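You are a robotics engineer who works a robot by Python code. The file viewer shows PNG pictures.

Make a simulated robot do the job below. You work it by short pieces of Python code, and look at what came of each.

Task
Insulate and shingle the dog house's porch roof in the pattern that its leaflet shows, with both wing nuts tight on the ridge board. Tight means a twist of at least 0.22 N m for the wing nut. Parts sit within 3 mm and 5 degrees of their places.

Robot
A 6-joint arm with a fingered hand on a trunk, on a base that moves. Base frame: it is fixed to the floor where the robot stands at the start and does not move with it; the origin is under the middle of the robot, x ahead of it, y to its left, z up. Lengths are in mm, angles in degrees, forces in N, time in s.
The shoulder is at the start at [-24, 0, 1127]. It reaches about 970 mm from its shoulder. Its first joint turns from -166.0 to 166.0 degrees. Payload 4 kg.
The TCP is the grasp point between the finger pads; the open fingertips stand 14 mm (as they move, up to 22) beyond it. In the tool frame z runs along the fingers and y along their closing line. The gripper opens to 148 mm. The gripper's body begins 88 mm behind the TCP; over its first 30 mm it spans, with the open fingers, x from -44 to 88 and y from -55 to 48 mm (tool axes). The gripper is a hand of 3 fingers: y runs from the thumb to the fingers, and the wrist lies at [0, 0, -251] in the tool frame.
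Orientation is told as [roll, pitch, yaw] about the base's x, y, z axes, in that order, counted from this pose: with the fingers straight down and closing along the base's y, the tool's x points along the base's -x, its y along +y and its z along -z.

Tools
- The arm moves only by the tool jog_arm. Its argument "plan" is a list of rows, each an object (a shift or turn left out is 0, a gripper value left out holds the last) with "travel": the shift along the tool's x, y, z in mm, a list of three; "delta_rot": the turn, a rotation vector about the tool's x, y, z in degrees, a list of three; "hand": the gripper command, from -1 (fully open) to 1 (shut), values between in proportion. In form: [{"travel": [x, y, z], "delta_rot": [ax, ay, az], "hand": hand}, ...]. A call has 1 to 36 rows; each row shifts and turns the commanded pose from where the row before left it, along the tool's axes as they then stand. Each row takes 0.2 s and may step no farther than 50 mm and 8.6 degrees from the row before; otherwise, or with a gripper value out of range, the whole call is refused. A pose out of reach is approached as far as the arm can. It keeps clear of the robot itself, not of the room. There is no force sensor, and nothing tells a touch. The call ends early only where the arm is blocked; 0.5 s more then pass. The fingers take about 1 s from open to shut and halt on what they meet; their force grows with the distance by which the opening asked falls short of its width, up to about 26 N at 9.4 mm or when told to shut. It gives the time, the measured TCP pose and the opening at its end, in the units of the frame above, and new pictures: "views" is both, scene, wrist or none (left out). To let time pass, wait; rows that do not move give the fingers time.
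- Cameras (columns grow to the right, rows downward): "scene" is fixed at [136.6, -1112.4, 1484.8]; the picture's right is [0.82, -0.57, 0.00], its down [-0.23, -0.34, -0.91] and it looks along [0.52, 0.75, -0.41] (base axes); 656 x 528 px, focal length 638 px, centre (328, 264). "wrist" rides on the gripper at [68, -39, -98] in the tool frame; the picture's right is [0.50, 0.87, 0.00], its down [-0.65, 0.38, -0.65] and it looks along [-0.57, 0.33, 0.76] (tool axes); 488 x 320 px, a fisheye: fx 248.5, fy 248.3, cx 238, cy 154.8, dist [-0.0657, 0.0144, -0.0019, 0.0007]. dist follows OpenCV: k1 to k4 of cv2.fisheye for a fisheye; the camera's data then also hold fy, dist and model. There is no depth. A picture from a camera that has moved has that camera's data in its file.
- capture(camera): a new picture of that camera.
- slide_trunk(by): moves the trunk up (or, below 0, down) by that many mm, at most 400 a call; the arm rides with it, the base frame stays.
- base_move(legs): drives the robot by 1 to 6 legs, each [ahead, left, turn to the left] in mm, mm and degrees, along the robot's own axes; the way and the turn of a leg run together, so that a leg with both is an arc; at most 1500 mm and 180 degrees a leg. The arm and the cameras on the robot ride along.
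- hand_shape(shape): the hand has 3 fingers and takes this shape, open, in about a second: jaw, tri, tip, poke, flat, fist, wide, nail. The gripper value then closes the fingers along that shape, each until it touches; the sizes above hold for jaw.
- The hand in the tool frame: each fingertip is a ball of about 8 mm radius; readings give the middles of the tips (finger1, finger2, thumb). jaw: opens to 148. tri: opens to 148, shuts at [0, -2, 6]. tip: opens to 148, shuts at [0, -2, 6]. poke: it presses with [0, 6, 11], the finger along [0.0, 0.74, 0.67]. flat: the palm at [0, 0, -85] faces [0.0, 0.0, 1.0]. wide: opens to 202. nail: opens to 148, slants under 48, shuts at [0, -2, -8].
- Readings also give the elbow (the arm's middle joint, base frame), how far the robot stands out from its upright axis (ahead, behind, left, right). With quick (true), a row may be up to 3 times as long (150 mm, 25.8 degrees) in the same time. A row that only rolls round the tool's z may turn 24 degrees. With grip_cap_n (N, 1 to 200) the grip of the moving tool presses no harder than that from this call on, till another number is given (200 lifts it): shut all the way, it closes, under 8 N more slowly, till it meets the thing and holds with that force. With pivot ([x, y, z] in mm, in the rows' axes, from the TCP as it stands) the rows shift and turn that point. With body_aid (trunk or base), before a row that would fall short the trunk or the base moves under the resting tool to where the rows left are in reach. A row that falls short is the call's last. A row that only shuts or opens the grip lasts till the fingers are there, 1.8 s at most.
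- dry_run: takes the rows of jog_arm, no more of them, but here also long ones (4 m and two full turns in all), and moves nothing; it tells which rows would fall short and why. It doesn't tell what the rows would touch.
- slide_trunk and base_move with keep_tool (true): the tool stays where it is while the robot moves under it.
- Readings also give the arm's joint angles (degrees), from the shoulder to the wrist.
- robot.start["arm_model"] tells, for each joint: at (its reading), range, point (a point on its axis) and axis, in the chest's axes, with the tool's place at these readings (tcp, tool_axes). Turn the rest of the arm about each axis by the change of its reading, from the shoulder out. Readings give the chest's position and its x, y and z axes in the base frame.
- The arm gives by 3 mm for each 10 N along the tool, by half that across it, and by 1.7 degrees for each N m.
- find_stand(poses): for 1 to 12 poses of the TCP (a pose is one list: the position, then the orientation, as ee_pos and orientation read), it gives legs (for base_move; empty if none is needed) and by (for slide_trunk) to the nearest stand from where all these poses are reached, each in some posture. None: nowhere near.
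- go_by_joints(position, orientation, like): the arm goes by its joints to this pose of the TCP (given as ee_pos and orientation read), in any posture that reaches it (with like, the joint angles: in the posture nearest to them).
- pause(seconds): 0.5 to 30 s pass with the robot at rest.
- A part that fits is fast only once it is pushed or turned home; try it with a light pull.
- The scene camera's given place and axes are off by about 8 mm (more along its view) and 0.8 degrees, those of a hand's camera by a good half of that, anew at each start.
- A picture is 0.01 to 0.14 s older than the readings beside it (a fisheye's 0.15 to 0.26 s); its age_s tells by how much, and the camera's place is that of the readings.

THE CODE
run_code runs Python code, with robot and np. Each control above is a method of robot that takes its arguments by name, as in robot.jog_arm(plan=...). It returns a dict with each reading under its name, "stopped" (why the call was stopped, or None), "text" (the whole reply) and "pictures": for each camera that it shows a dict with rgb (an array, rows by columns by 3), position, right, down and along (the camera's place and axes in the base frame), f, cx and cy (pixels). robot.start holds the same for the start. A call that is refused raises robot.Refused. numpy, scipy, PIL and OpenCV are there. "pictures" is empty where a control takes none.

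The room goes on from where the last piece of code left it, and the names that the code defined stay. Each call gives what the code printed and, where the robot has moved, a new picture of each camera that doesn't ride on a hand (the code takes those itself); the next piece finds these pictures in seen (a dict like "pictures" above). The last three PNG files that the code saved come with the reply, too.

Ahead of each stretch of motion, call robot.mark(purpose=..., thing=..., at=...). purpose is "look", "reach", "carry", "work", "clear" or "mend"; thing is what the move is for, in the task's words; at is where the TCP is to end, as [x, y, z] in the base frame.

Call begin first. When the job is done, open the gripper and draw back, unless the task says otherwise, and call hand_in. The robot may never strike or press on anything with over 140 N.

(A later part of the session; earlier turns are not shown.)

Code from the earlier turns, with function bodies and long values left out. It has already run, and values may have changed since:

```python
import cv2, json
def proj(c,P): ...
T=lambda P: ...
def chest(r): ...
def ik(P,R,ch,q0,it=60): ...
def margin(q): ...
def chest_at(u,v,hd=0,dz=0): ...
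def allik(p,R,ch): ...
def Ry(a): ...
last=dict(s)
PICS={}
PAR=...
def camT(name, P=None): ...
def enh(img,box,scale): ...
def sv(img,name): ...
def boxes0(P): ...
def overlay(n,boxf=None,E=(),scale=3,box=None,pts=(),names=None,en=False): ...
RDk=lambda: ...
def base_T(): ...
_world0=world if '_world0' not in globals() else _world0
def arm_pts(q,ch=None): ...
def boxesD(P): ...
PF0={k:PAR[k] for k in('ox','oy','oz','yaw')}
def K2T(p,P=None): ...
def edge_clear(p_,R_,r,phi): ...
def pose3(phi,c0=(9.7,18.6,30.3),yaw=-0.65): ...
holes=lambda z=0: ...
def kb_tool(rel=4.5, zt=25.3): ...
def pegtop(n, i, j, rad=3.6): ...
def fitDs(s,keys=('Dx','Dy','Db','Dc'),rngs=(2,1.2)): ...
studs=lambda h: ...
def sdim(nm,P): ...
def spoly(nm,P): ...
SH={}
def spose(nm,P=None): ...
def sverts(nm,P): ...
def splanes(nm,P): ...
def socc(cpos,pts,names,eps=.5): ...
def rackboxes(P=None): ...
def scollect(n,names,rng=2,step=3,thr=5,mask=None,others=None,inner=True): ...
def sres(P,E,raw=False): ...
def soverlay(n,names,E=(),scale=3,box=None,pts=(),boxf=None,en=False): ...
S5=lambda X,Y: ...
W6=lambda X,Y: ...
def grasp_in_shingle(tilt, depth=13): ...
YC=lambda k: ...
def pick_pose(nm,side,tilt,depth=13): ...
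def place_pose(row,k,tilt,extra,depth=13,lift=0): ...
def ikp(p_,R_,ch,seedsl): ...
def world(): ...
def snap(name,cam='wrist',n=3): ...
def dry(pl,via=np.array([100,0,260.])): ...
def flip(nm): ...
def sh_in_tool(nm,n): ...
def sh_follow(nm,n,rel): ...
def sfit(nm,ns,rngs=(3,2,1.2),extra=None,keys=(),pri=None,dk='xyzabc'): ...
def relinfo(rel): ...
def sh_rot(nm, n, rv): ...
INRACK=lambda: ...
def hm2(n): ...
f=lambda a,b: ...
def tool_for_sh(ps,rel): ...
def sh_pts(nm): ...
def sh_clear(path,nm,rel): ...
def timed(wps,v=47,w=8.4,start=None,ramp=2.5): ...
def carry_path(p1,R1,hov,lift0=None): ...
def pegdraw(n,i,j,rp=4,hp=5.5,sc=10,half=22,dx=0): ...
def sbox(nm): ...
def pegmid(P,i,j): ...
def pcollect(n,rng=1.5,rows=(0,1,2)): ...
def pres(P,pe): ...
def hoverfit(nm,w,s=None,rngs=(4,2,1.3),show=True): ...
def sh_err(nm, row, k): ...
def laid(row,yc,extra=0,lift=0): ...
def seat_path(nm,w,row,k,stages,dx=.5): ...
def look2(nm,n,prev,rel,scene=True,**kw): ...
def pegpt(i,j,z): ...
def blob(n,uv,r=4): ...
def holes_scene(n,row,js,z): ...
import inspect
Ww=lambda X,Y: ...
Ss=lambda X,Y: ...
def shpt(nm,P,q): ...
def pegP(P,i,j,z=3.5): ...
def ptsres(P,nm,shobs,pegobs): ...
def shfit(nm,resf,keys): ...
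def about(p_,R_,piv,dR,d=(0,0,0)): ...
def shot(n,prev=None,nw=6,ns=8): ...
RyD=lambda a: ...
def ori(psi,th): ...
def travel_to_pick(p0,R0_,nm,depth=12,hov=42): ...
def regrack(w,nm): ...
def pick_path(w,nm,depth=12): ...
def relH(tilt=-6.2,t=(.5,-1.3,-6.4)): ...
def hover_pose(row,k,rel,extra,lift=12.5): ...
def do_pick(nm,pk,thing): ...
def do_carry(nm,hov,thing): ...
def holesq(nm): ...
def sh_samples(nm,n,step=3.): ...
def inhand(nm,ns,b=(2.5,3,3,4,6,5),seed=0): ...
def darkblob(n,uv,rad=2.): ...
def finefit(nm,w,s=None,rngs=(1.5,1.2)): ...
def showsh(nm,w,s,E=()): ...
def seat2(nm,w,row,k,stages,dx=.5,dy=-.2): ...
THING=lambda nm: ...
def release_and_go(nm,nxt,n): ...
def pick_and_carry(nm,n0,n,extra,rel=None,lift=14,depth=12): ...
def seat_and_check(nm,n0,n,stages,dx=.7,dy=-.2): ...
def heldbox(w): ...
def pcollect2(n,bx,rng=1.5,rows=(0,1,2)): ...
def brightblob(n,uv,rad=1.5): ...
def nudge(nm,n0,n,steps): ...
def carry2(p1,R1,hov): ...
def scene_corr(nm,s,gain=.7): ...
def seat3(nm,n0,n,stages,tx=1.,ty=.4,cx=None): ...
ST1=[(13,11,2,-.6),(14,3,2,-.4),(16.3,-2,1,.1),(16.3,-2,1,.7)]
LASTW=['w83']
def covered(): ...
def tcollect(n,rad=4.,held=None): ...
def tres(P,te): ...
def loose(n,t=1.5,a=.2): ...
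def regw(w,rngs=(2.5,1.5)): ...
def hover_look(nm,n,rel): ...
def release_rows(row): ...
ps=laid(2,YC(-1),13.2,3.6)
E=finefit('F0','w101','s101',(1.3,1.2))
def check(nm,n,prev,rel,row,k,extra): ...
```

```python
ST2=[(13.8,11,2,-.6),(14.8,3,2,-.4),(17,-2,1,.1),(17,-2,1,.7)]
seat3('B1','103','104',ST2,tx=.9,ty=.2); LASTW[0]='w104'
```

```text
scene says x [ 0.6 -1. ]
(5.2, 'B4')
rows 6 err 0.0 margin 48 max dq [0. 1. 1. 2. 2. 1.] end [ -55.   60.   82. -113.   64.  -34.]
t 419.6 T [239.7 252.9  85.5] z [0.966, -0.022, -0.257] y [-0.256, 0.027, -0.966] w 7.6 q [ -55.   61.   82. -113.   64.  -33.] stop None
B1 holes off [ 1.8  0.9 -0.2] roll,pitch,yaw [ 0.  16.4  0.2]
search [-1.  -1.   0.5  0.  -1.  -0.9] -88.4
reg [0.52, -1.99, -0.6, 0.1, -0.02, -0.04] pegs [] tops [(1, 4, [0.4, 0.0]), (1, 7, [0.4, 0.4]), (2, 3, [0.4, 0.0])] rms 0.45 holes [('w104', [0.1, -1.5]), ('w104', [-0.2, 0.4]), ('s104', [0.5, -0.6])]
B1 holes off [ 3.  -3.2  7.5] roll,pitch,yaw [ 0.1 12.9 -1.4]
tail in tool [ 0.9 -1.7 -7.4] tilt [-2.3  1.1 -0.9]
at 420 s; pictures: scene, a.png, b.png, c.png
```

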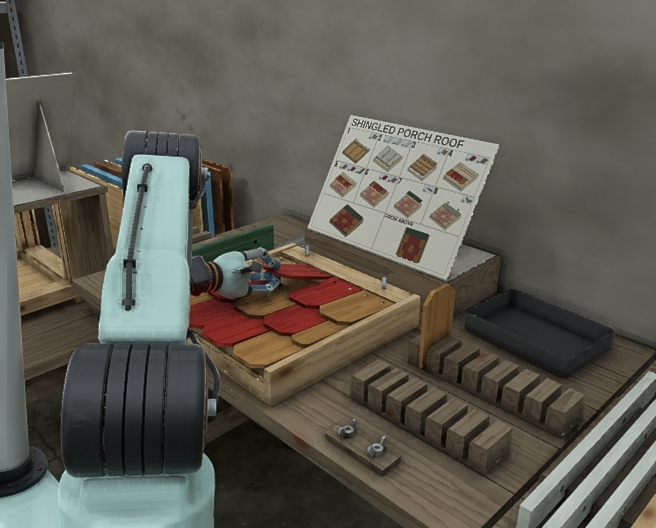

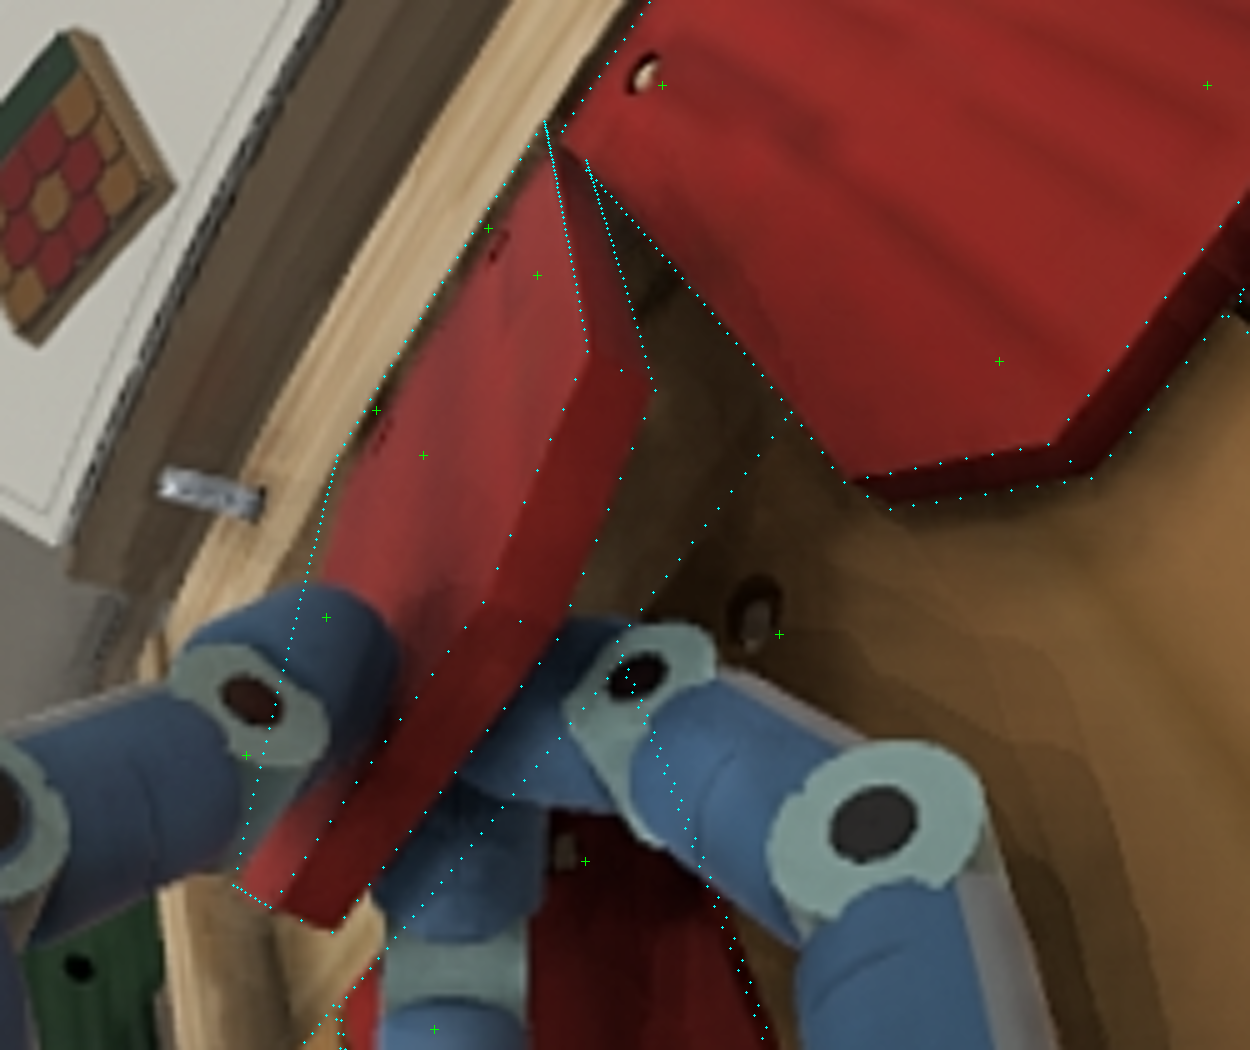

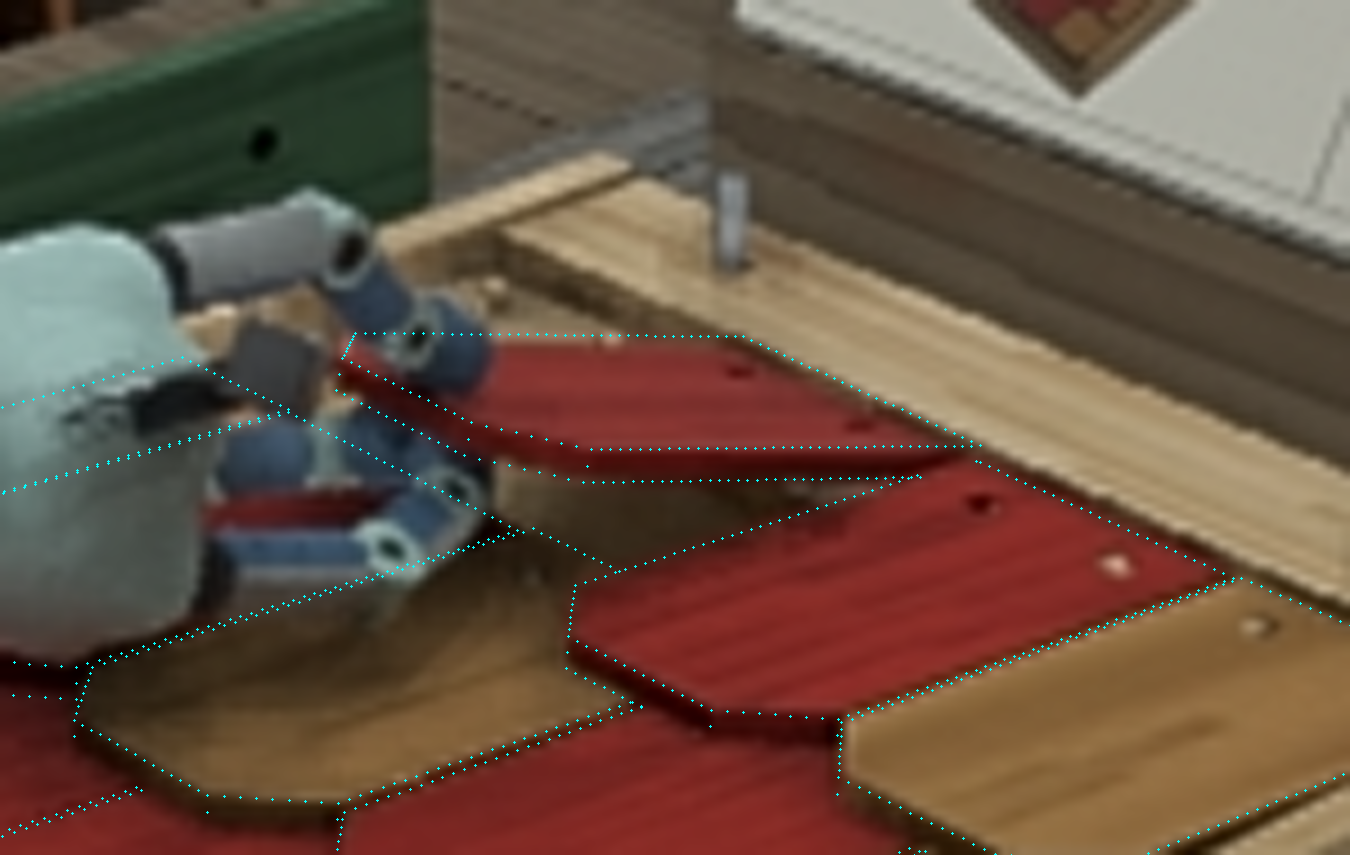

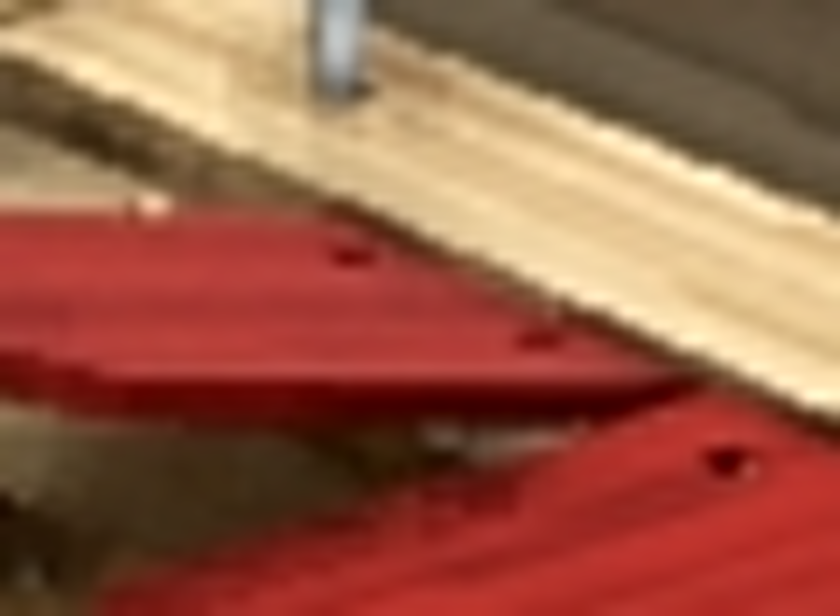

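```python
ps=laid(2,YC(1),14.4,3.9); SH['B1']=(ps[0]+RDk()@[1.8,0,0],ps[1])
E=finefit('B1','w104','s104',(1.3,1.2)); d,a=sh_err('B1',2,1); sv(soverlay('w104',['B1'],E,scale=5,box=(150,0,400,210),pts=shpt('B1',PAR,holesq('B1'))),'d.png')
assert d[2]<4.9 and abs(d[1])<2
release_and_go('B1','B0','105')
```

```text
reg [0.63, -1.91, -0.2, -0.04, 0.02, 0.02] pegs [] tops [(1, 4, [0.8, 0.4]), (1, 7, [0.8, 0.8]), (2, 3, [1.6, 0.4])] rms 0.33 holes [('w104', [-0.7, 1.5]), ('s104', [1.7, -1.7])]
B1 holes off [3.  0.1 4.1] roll,pitch,yaw [ 0.  14.3 -0.2]
tips at [18.2 46.1 25. ] pitch 10.6
10.8 [(7.1, 'B4'), (5.9, 'B4'), (9.0, 'B4'), (8.0, 'B4'), (2.7, 'B2'), (2.8, 'B2'), (4.0, 'B2')]
rows 21 err 0.2 margin 38 max dq [5. 6. 8. 8. 6. 6.] end [-11.  46.  51.  -1.  75. -78.]
clear (13.3, 'B1', 26) (34.3, 'F5', 13)
t 422.4 T [216.9 254.4  75.2] z [0.787, -0.017, -0.617] y [-0.616, 0.031, -0.787] w 21.3 q [-54.  52.  82. -88.  45. -55.] stop None
t 425.9 T [336.9 -99.4 177.7] z [-0.002, 0.005, -1.0] y [0.003, 1.0, 0.005] w 35.4 q [-11.  47.  50.  -1.  76. -78.] stop None
reg [1.82, -2.01, -0.26, 0.04, -0.07, 0.29] 98 0.42
B0 n 100 rms 0.44
tail moved [ 0. -0.  0.] [0. 0. 0.]
at 426 s; pictures: scene, d.png, c.png
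```

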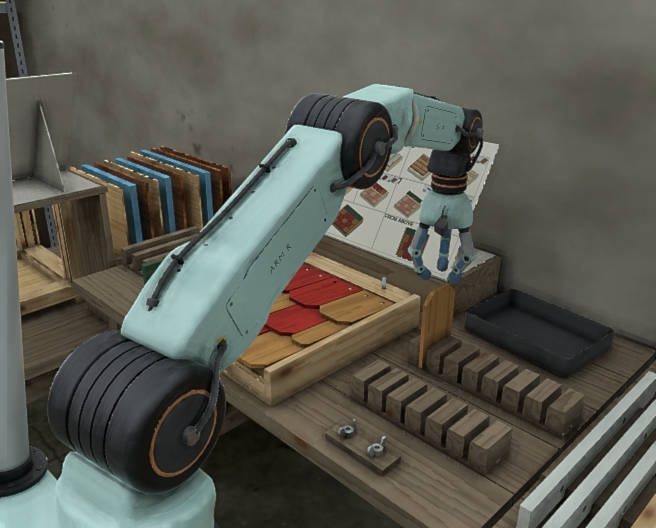

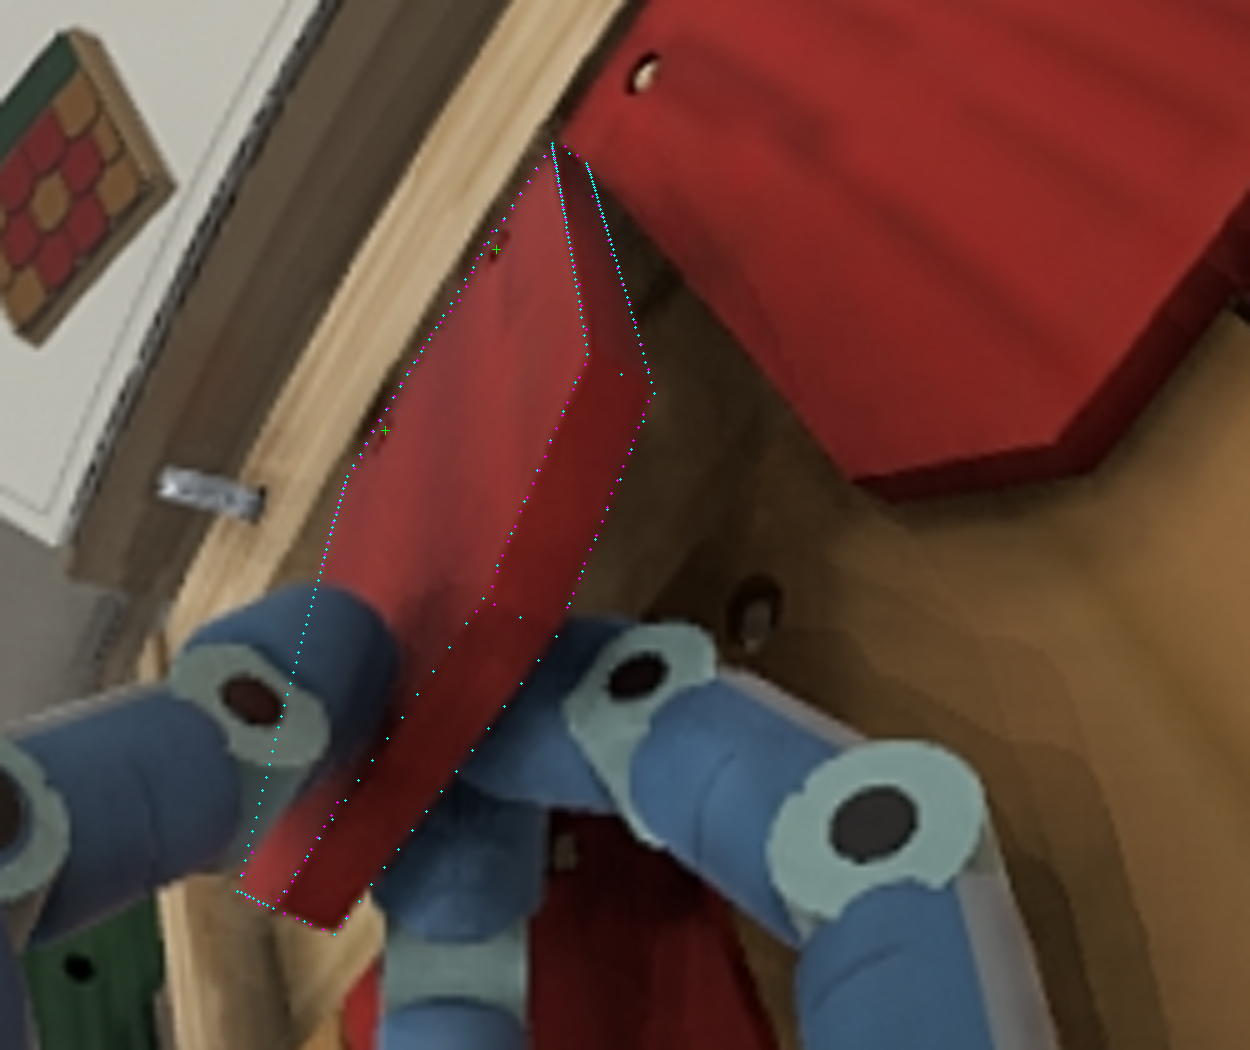

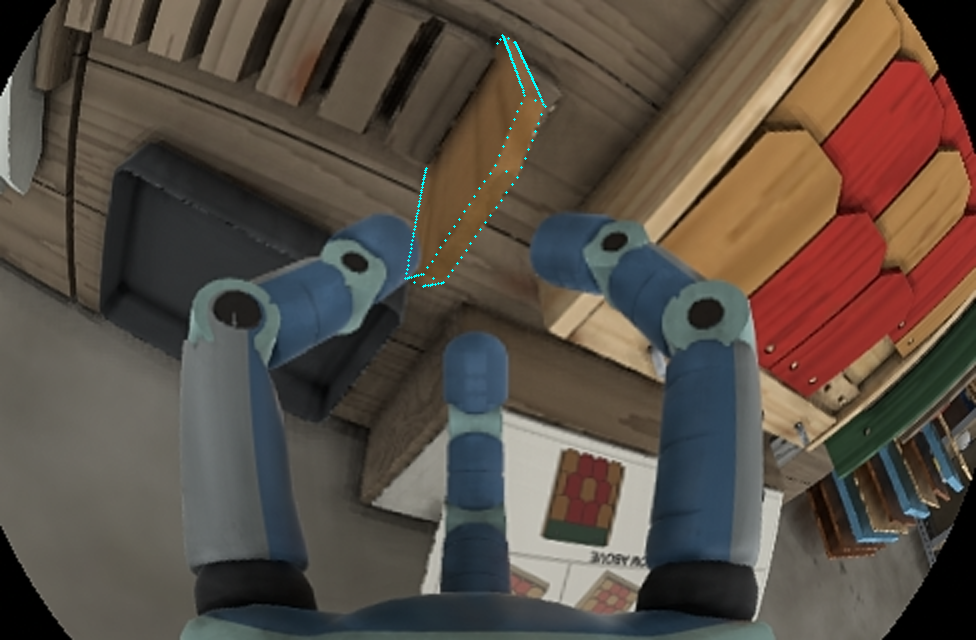

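```python
pick_and_carry('B0','105','106',13.5,lift=20)
```

```text
pick step [ -1.3  -0.  -41.7]
rows 25 err 0.1 margin 21 max dq [5. 6. 7. 8. 7. 5.] end [ -60.   70.   59. -105.   64.  -49.]
clear (19.7, 'B2', 4) (45.2, 'stud1') (40.8, 'F4', 13)
t 427.5 T [334.3 -97.9 136.6] z [-0.01, -0.003, -1.0] y [0.007, 1.0, -0.003] w 35.4 q [-11.  49.  53.  -2.  71. -78.] stop None
t 428.8 T [334.5 -97.9 136.8] z [-0.01, -0.003, -1.0] y [0.007, 1.0, -0.003] w 10.0 q [-11.  49.  53.  -2.  71. -78.] stop None
[[13.2, 7.2, 6.0], [-10.1, 5.9, 6.9], [0.9, -14.7, 6.5]]
9.2 [[7.4, 5.5, 4.1], [-5.3, 4.9, 5.0], [0.0, -12.3, 5.9]]
rows 21 err 0.1 margin 21 max dq [5. 6. 6. 8. 7. 4.] end [ -60.   70.   59. -105.   64.  -49.]
t 434.1 T [237.6 337.  100.4] z [0.975, -0.014, -0.223] y [-0.223, 0.003, -0.975] w 7.6 q [ -59.   69.   60. -106.   64.  -48.] stop None
search [-0.5 -2.2  0.8 -1.9 -0.4  2. ] -74.1
B0 holes off [-2.1 -0.7 22.8] roll,pitch,yaw [-1.5 13.   2.3]
reg [0.93, -1.4, 0.77, -0.02, 0.07, 0.15] pegs [] tops [(1, 7, [1.2, 0.4]), (2, 5, [1.2, 0.0])] rms 0.4 holes [('w106', [-1.0, 1.5]), ('s106', [0.3, -0.4]), ('s106', [0.5, 0.2])]
B0 holes off [-0.2 -1.2 22.6] roll,pitch,yaw [-1.7 12.8  1.4]
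tail in tool [ 0.2 -2.4 -6.4] tilt [-4.2 -1.2 -1.8]
scene says x [1.  1.3]
B1 n 142 rms 0.62
B1 holes off [-1.1  0.   0.8] roll,pitch,yaw [ 1.9  0.5 -0.2]
at 435 s; pictures: scene, a.png, b.png
```

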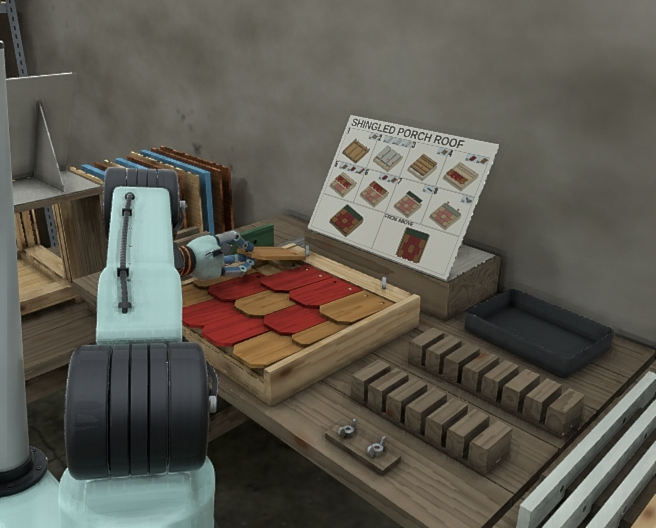

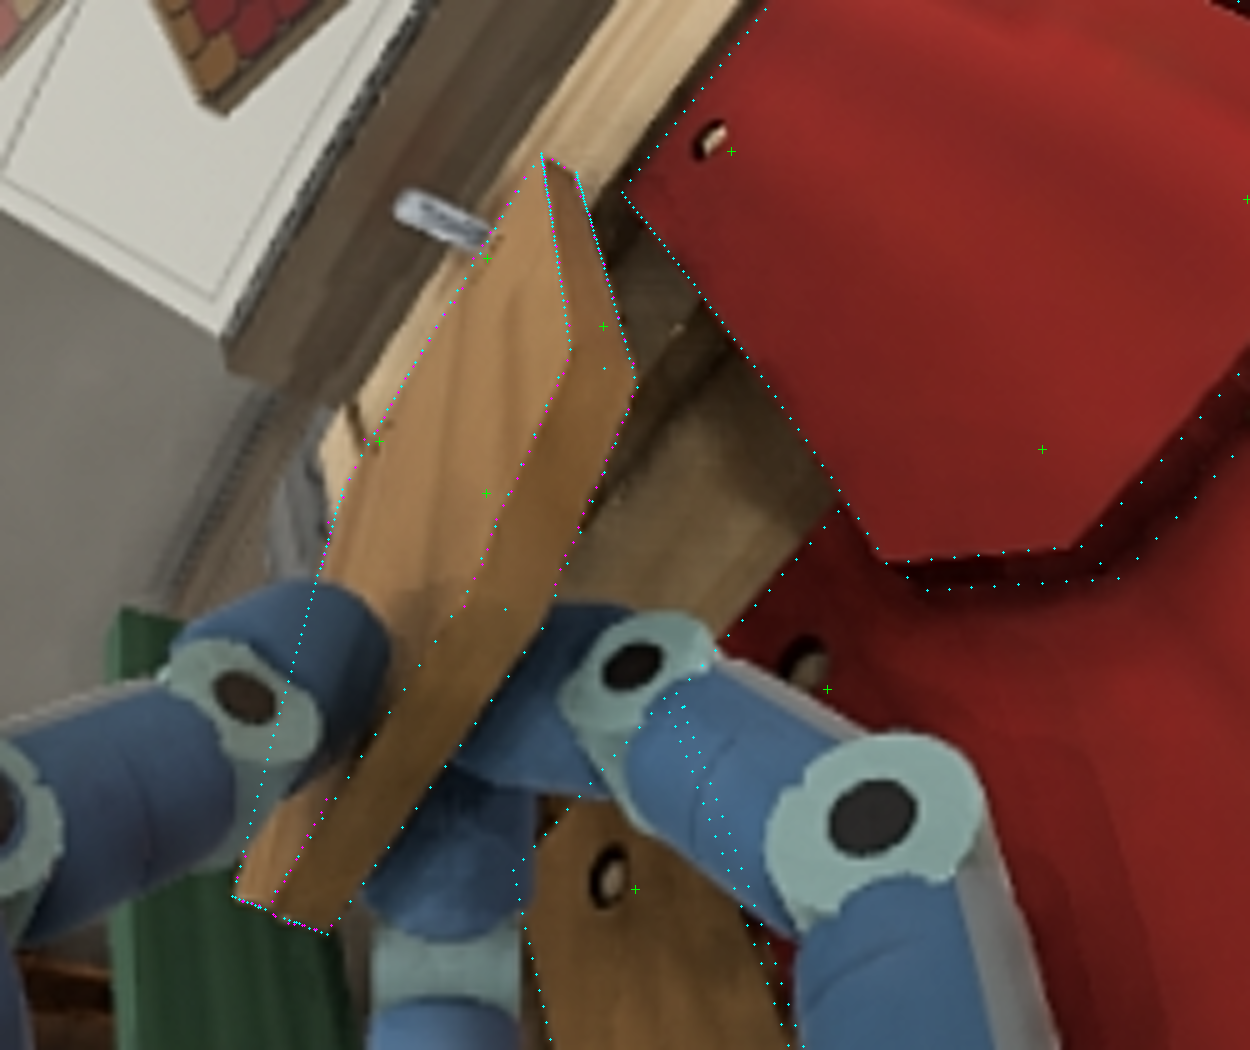

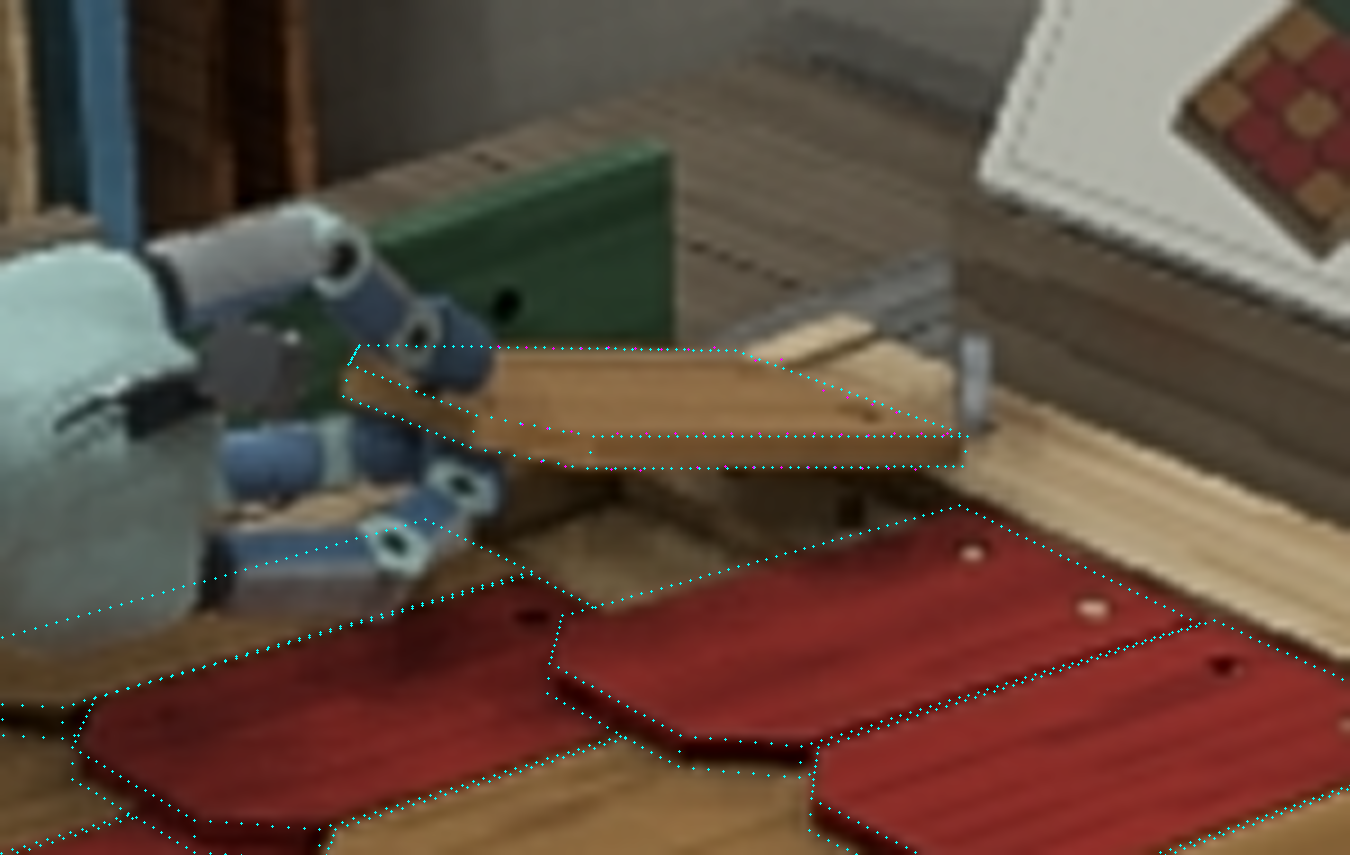

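```python
def check(nm,n,prev,rel,row,k,extra):
    shot(n,prev); w,s='w'+n,'s'+n
    sh_follow(nm,w,rel); regw(w,(4,2.5,1.5)); sh_follow(nm,w,rel)
    d,a=sh_err(nm,row,k); p_,R_=SH[nm]; piv=p_+R_@[12,0,4]; dR=R_@Ry(np.degrees((d[2]-3.8)/121.))@R_.T; SH[nm]=(piv+dR@(p_-piv),dR@R_)
    E=finefit(nm,w,s,(1.3,1.2)); d,a=sh_err(nm,row,k); relinfo(sh_in_tool(nm,w)); showsh(nm,w,s,E)
    m=proj(camT(s),shpt(nm,PAR,[125,0,4]))[0].round().astype(int); sv(enh(PICS[s]['rgb'],(m[0]-30,m[1]-22,m[0]+30,m[1]+22),14),'c.png'); return d,a
SH['B1']=(laid(2,YC(1))[0]+RDk()@[1,0,0],laid(2,YC(1))[1])
seat3('B0','106','107',[(13.5,11,3,-.6),(14.3,3,2,-.4),(16.5,-2,1,.1),(16.5,-2,1,.7)],tx=1.,ty=.2); LASTW[0]='w107'
```

```text
scene says x [1.  1.3]
(2.9, 'B2')
rows 7 err 0.1 margin 46 max dq [0. 1. 1. 2. 2. 2.] end [ -59.   71.   56. -100.   62.  -51.]
t 436.3 T [240.5 344.6  82.3] z [0.959, -0.038, -0.281] y [-0.279, 0.038, -0.959] w 7.7 q [ -59.   72.   54. -100.   62.  -52.] stop None
B0 holes off [ 0.9  2.3 -1.5] roll,pitch,yaw [ 0.1 15.9 -0.3]
reg [-0.02, 0.15, 0.19, 0.01, -0.1, -0.06] pegs [] tops [(1, 6, [0.4, 0.0]), (2, 5, [0.8, 0.4])] rms 0.34 holes [('w107', [0.5, -1.0])]
B0 holes off [1.9 1.5 4.1] roll,pitch,yaw [ 0.2 13.4 -0.4]
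tail in tool [ 0.9 -2.  -7. ] tilt [-1.6 -1.1 -1.6]
at 437 s; pictures: scene, a.png, b.png, c.png
```

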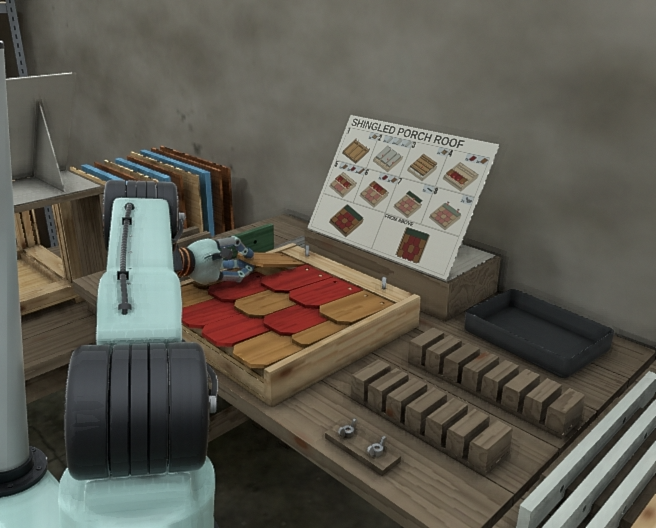

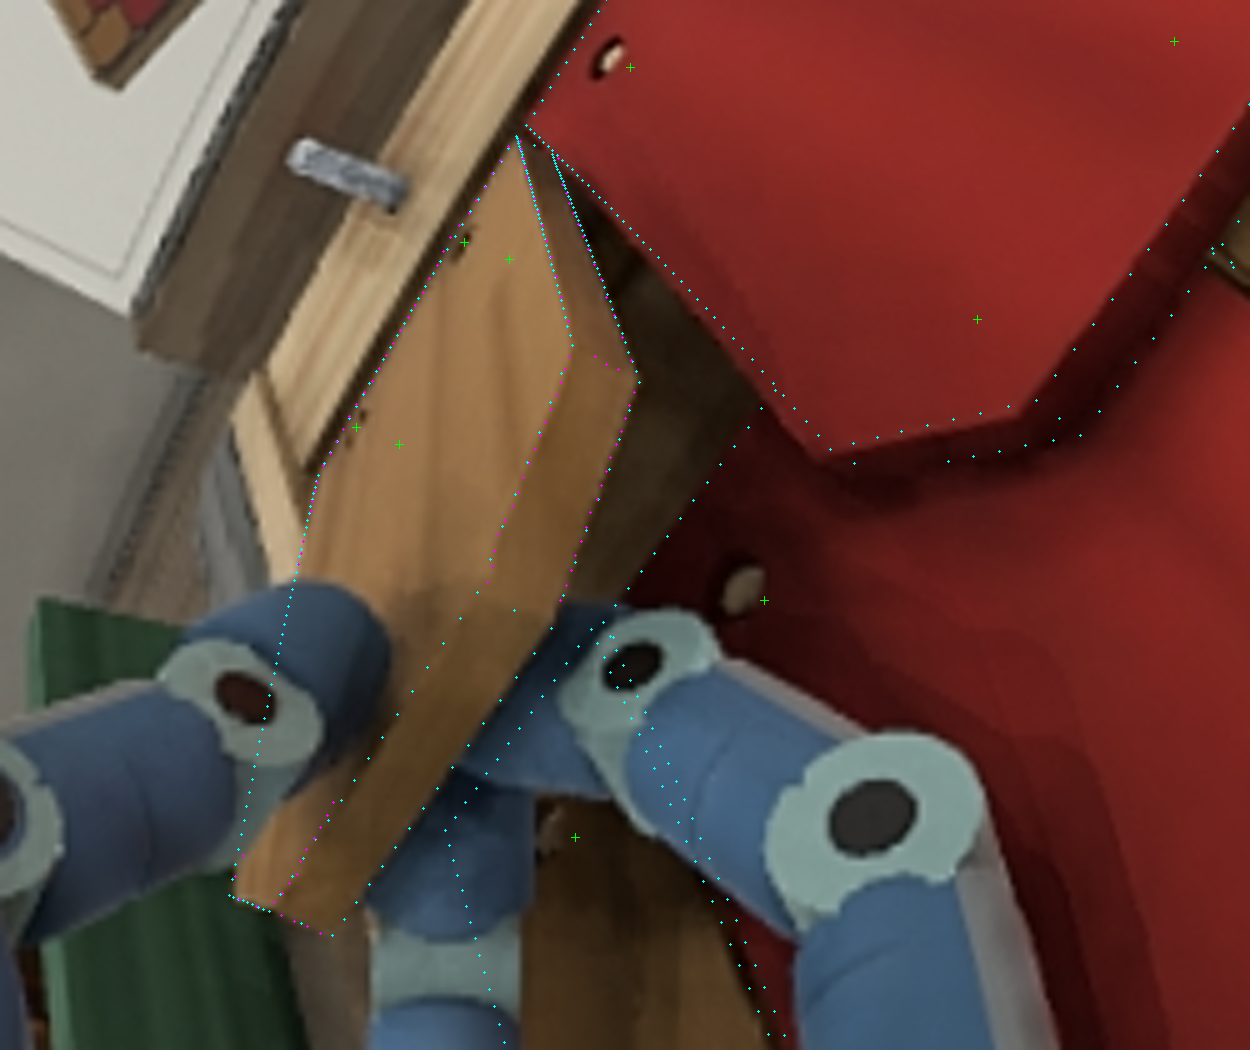

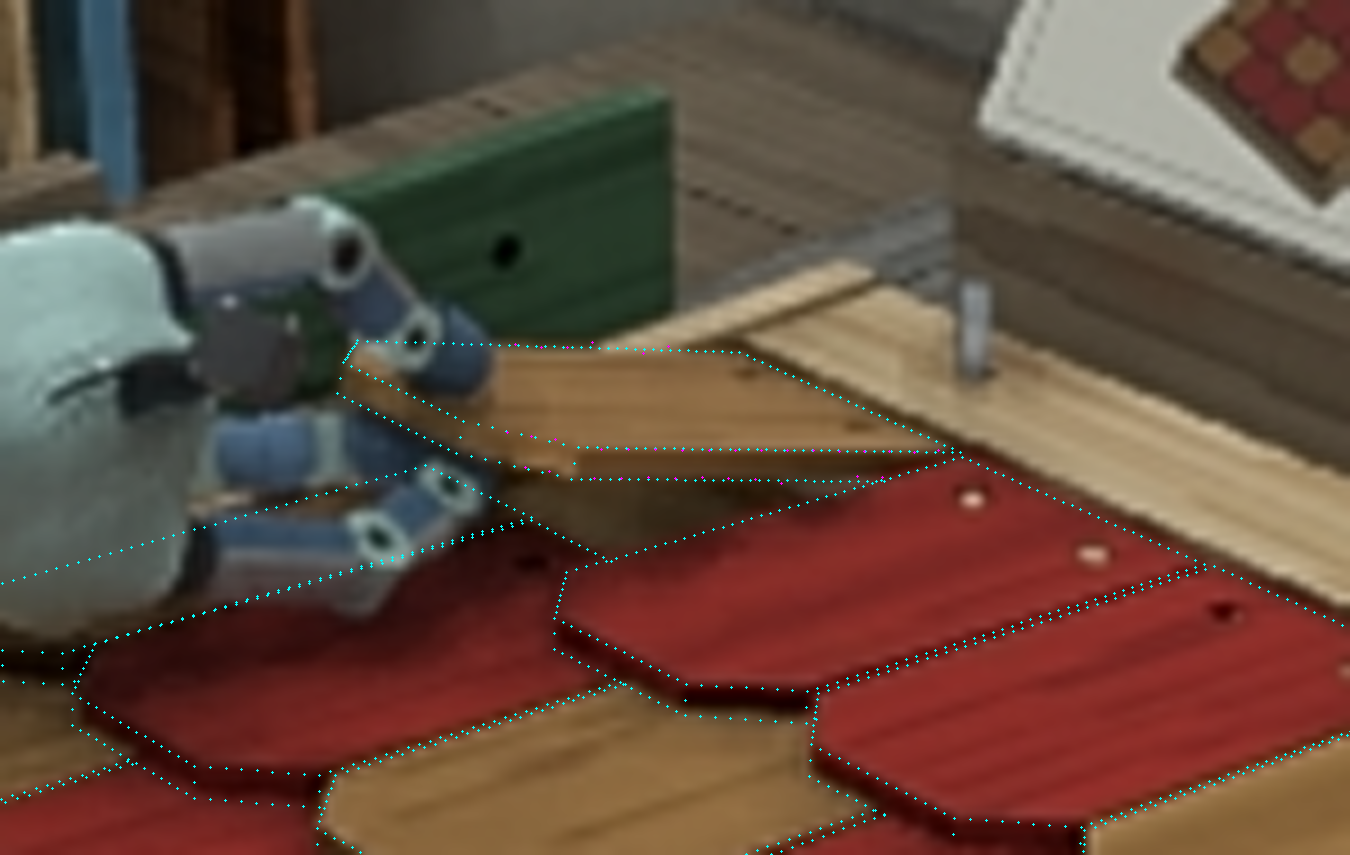

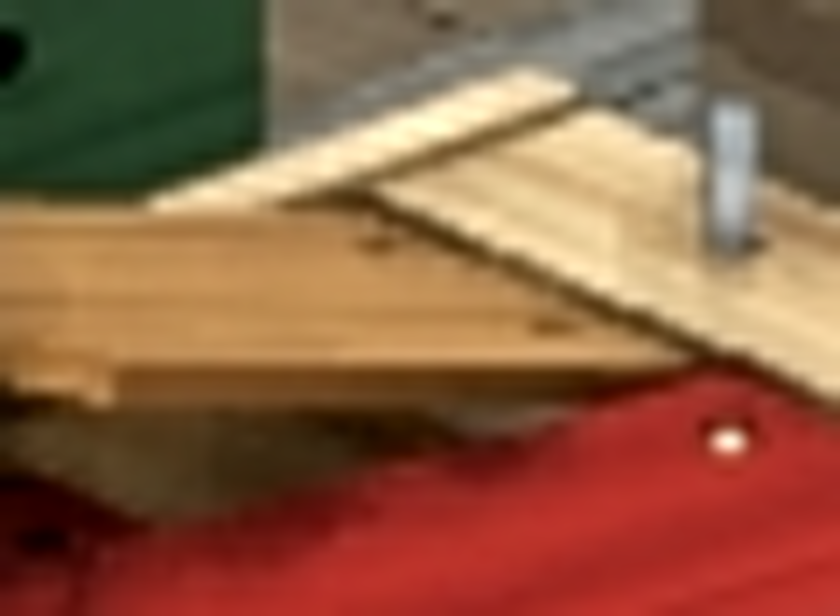

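```python
for n in PICS:
    if n[0]=='w' and 36<=int(n[1:])<=60: print(n,PICS[n]['tips'].tolist())
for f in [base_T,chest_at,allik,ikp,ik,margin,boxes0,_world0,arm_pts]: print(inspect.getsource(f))
print(chest(last), base_T(), T([0,0,0]), last.keys())
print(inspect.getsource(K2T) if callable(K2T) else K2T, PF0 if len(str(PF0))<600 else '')
```

```text
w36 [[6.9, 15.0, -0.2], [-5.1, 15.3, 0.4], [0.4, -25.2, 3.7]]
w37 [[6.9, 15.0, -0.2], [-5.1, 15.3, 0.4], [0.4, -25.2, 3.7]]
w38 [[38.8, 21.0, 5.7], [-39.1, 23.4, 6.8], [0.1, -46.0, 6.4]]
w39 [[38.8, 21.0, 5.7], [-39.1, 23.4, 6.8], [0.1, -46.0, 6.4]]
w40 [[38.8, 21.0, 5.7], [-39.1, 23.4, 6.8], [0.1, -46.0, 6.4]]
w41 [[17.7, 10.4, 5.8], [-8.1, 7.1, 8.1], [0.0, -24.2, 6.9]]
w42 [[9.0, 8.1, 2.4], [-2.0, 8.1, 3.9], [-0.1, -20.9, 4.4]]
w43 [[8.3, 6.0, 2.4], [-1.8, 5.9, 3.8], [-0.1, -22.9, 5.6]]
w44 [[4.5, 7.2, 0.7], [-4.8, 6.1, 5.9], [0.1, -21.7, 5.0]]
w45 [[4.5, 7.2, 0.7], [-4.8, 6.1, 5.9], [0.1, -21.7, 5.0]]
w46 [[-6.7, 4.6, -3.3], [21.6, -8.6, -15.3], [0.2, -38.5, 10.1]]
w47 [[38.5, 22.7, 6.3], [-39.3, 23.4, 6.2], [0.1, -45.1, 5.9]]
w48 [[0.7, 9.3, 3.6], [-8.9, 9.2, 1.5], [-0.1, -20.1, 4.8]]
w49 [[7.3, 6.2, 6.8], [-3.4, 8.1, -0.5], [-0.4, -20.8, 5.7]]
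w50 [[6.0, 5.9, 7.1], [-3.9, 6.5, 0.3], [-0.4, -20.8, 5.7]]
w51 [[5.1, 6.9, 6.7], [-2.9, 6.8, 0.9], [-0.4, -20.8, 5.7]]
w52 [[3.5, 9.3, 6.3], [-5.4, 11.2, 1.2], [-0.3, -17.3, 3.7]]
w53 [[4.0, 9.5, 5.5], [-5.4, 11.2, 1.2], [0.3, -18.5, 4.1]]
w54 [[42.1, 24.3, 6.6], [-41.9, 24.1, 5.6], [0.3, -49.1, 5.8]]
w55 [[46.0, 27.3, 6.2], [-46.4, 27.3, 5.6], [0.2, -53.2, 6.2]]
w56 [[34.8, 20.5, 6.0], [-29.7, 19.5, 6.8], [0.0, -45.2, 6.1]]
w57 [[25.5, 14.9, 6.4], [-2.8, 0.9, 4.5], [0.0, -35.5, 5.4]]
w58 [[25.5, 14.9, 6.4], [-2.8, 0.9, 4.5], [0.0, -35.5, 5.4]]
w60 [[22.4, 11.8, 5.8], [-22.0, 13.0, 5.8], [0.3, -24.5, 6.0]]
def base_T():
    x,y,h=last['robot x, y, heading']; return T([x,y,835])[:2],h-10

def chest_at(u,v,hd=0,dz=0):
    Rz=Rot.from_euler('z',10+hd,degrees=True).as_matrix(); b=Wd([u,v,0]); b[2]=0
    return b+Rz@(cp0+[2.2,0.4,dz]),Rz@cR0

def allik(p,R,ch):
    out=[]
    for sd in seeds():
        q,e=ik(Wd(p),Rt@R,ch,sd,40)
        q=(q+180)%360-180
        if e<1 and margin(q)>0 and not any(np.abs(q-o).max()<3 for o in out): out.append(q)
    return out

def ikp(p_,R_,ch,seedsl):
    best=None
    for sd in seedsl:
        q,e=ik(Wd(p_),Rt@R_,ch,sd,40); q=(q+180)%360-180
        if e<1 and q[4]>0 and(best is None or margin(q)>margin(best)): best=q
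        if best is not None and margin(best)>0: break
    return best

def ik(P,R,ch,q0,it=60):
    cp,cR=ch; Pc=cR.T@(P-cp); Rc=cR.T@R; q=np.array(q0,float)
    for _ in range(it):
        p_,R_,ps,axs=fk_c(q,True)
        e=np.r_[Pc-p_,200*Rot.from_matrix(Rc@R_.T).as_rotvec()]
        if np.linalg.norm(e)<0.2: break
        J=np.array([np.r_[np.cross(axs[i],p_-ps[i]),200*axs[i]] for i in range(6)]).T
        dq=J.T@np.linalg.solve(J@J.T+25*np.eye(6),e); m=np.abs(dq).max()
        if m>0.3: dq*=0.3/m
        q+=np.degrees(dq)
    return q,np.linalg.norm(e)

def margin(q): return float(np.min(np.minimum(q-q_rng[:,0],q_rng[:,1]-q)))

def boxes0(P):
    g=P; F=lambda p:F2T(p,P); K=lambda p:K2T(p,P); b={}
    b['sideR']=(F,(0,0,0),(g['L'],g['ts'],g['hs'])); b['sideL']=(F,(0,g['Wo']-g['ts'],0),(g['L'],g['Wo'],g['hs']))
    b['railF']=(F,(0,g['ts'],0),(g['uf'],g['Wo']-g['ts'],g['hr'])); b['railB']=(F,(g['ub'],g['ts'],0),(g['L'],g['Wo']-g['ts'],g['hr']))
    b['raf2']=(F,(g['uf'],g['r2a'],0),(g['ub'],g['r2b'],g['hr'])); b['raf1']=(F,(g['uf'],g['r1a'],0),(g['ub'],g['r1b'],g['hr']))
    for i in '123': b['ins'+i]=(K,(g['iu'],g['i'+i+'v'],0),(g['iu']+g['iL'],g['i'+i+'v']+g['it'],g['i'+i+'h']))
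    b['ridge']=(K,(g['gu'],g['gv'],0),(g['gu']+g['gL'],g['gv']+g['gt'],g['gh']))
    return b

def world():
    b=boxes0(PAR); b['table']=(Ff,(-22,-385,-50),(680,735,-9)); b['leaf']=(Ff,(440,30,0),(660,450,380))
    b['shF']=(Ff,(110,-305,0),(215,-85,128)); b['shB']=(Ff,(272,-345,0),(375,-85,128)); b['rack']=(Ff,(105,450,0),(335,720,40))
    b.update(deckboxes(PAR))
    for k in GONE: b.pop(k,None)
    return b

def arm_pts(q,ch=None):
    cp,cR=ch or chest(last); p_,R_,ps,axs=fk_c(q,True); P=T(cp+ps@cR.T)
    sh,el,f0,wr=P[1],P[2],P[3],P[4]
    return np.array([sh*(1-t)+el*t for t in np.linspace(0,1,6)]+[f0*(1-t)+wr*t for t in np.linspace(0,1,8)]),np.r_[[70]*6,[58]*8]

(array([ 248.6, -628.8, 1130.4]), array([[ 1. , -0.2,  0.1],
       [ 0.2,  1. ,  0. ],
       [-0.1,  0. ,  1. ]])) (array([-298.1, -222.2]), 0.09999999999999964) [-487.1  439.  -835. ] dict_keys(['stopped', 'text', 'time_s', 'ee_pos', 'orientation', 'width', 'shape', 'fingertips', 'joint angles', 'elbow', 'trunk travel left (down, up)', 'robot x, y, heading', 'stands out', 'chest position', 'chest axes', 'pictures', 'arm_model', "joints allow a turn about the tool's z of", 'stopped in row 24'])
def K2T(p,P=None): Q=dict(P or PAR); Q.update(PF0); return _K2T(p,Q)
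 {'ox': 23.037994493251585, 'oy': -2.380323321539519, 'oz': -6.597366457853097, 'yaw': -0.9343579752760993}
at 437 s; pictures: none, as the robot has not moved
```

```python
sv(overlay('s59',boxesD,(),9,box=(135,215,300,300),names=['ridge'],en=True),'a.png')
ims=[cv2.resize(PICS[n]['rgb'],None,fx=1.5,fy=1.5,interpolation=cv2.INTER_CUBIC) for n in ['w2','w12','w25','w28','w38','w47']]
for im,n in zip(ims,['w2','w12','w25','w28','w38','w47']): cv2.putText(im,n,(5,25),0,.9,(255,255,255),2)
sv(np.vstack([np.hstack(ims[0:2]),np.hstack(ims[2:4]),np.hstack(ims[4:6])]),'b.png')
sv(overlay('w72',boxesD,(),4,box=(120,50,300,300),names=['ridge'],en=True),'c.png')
```

```text
at 437 s; pictures: a.png, b.png, c.png
```

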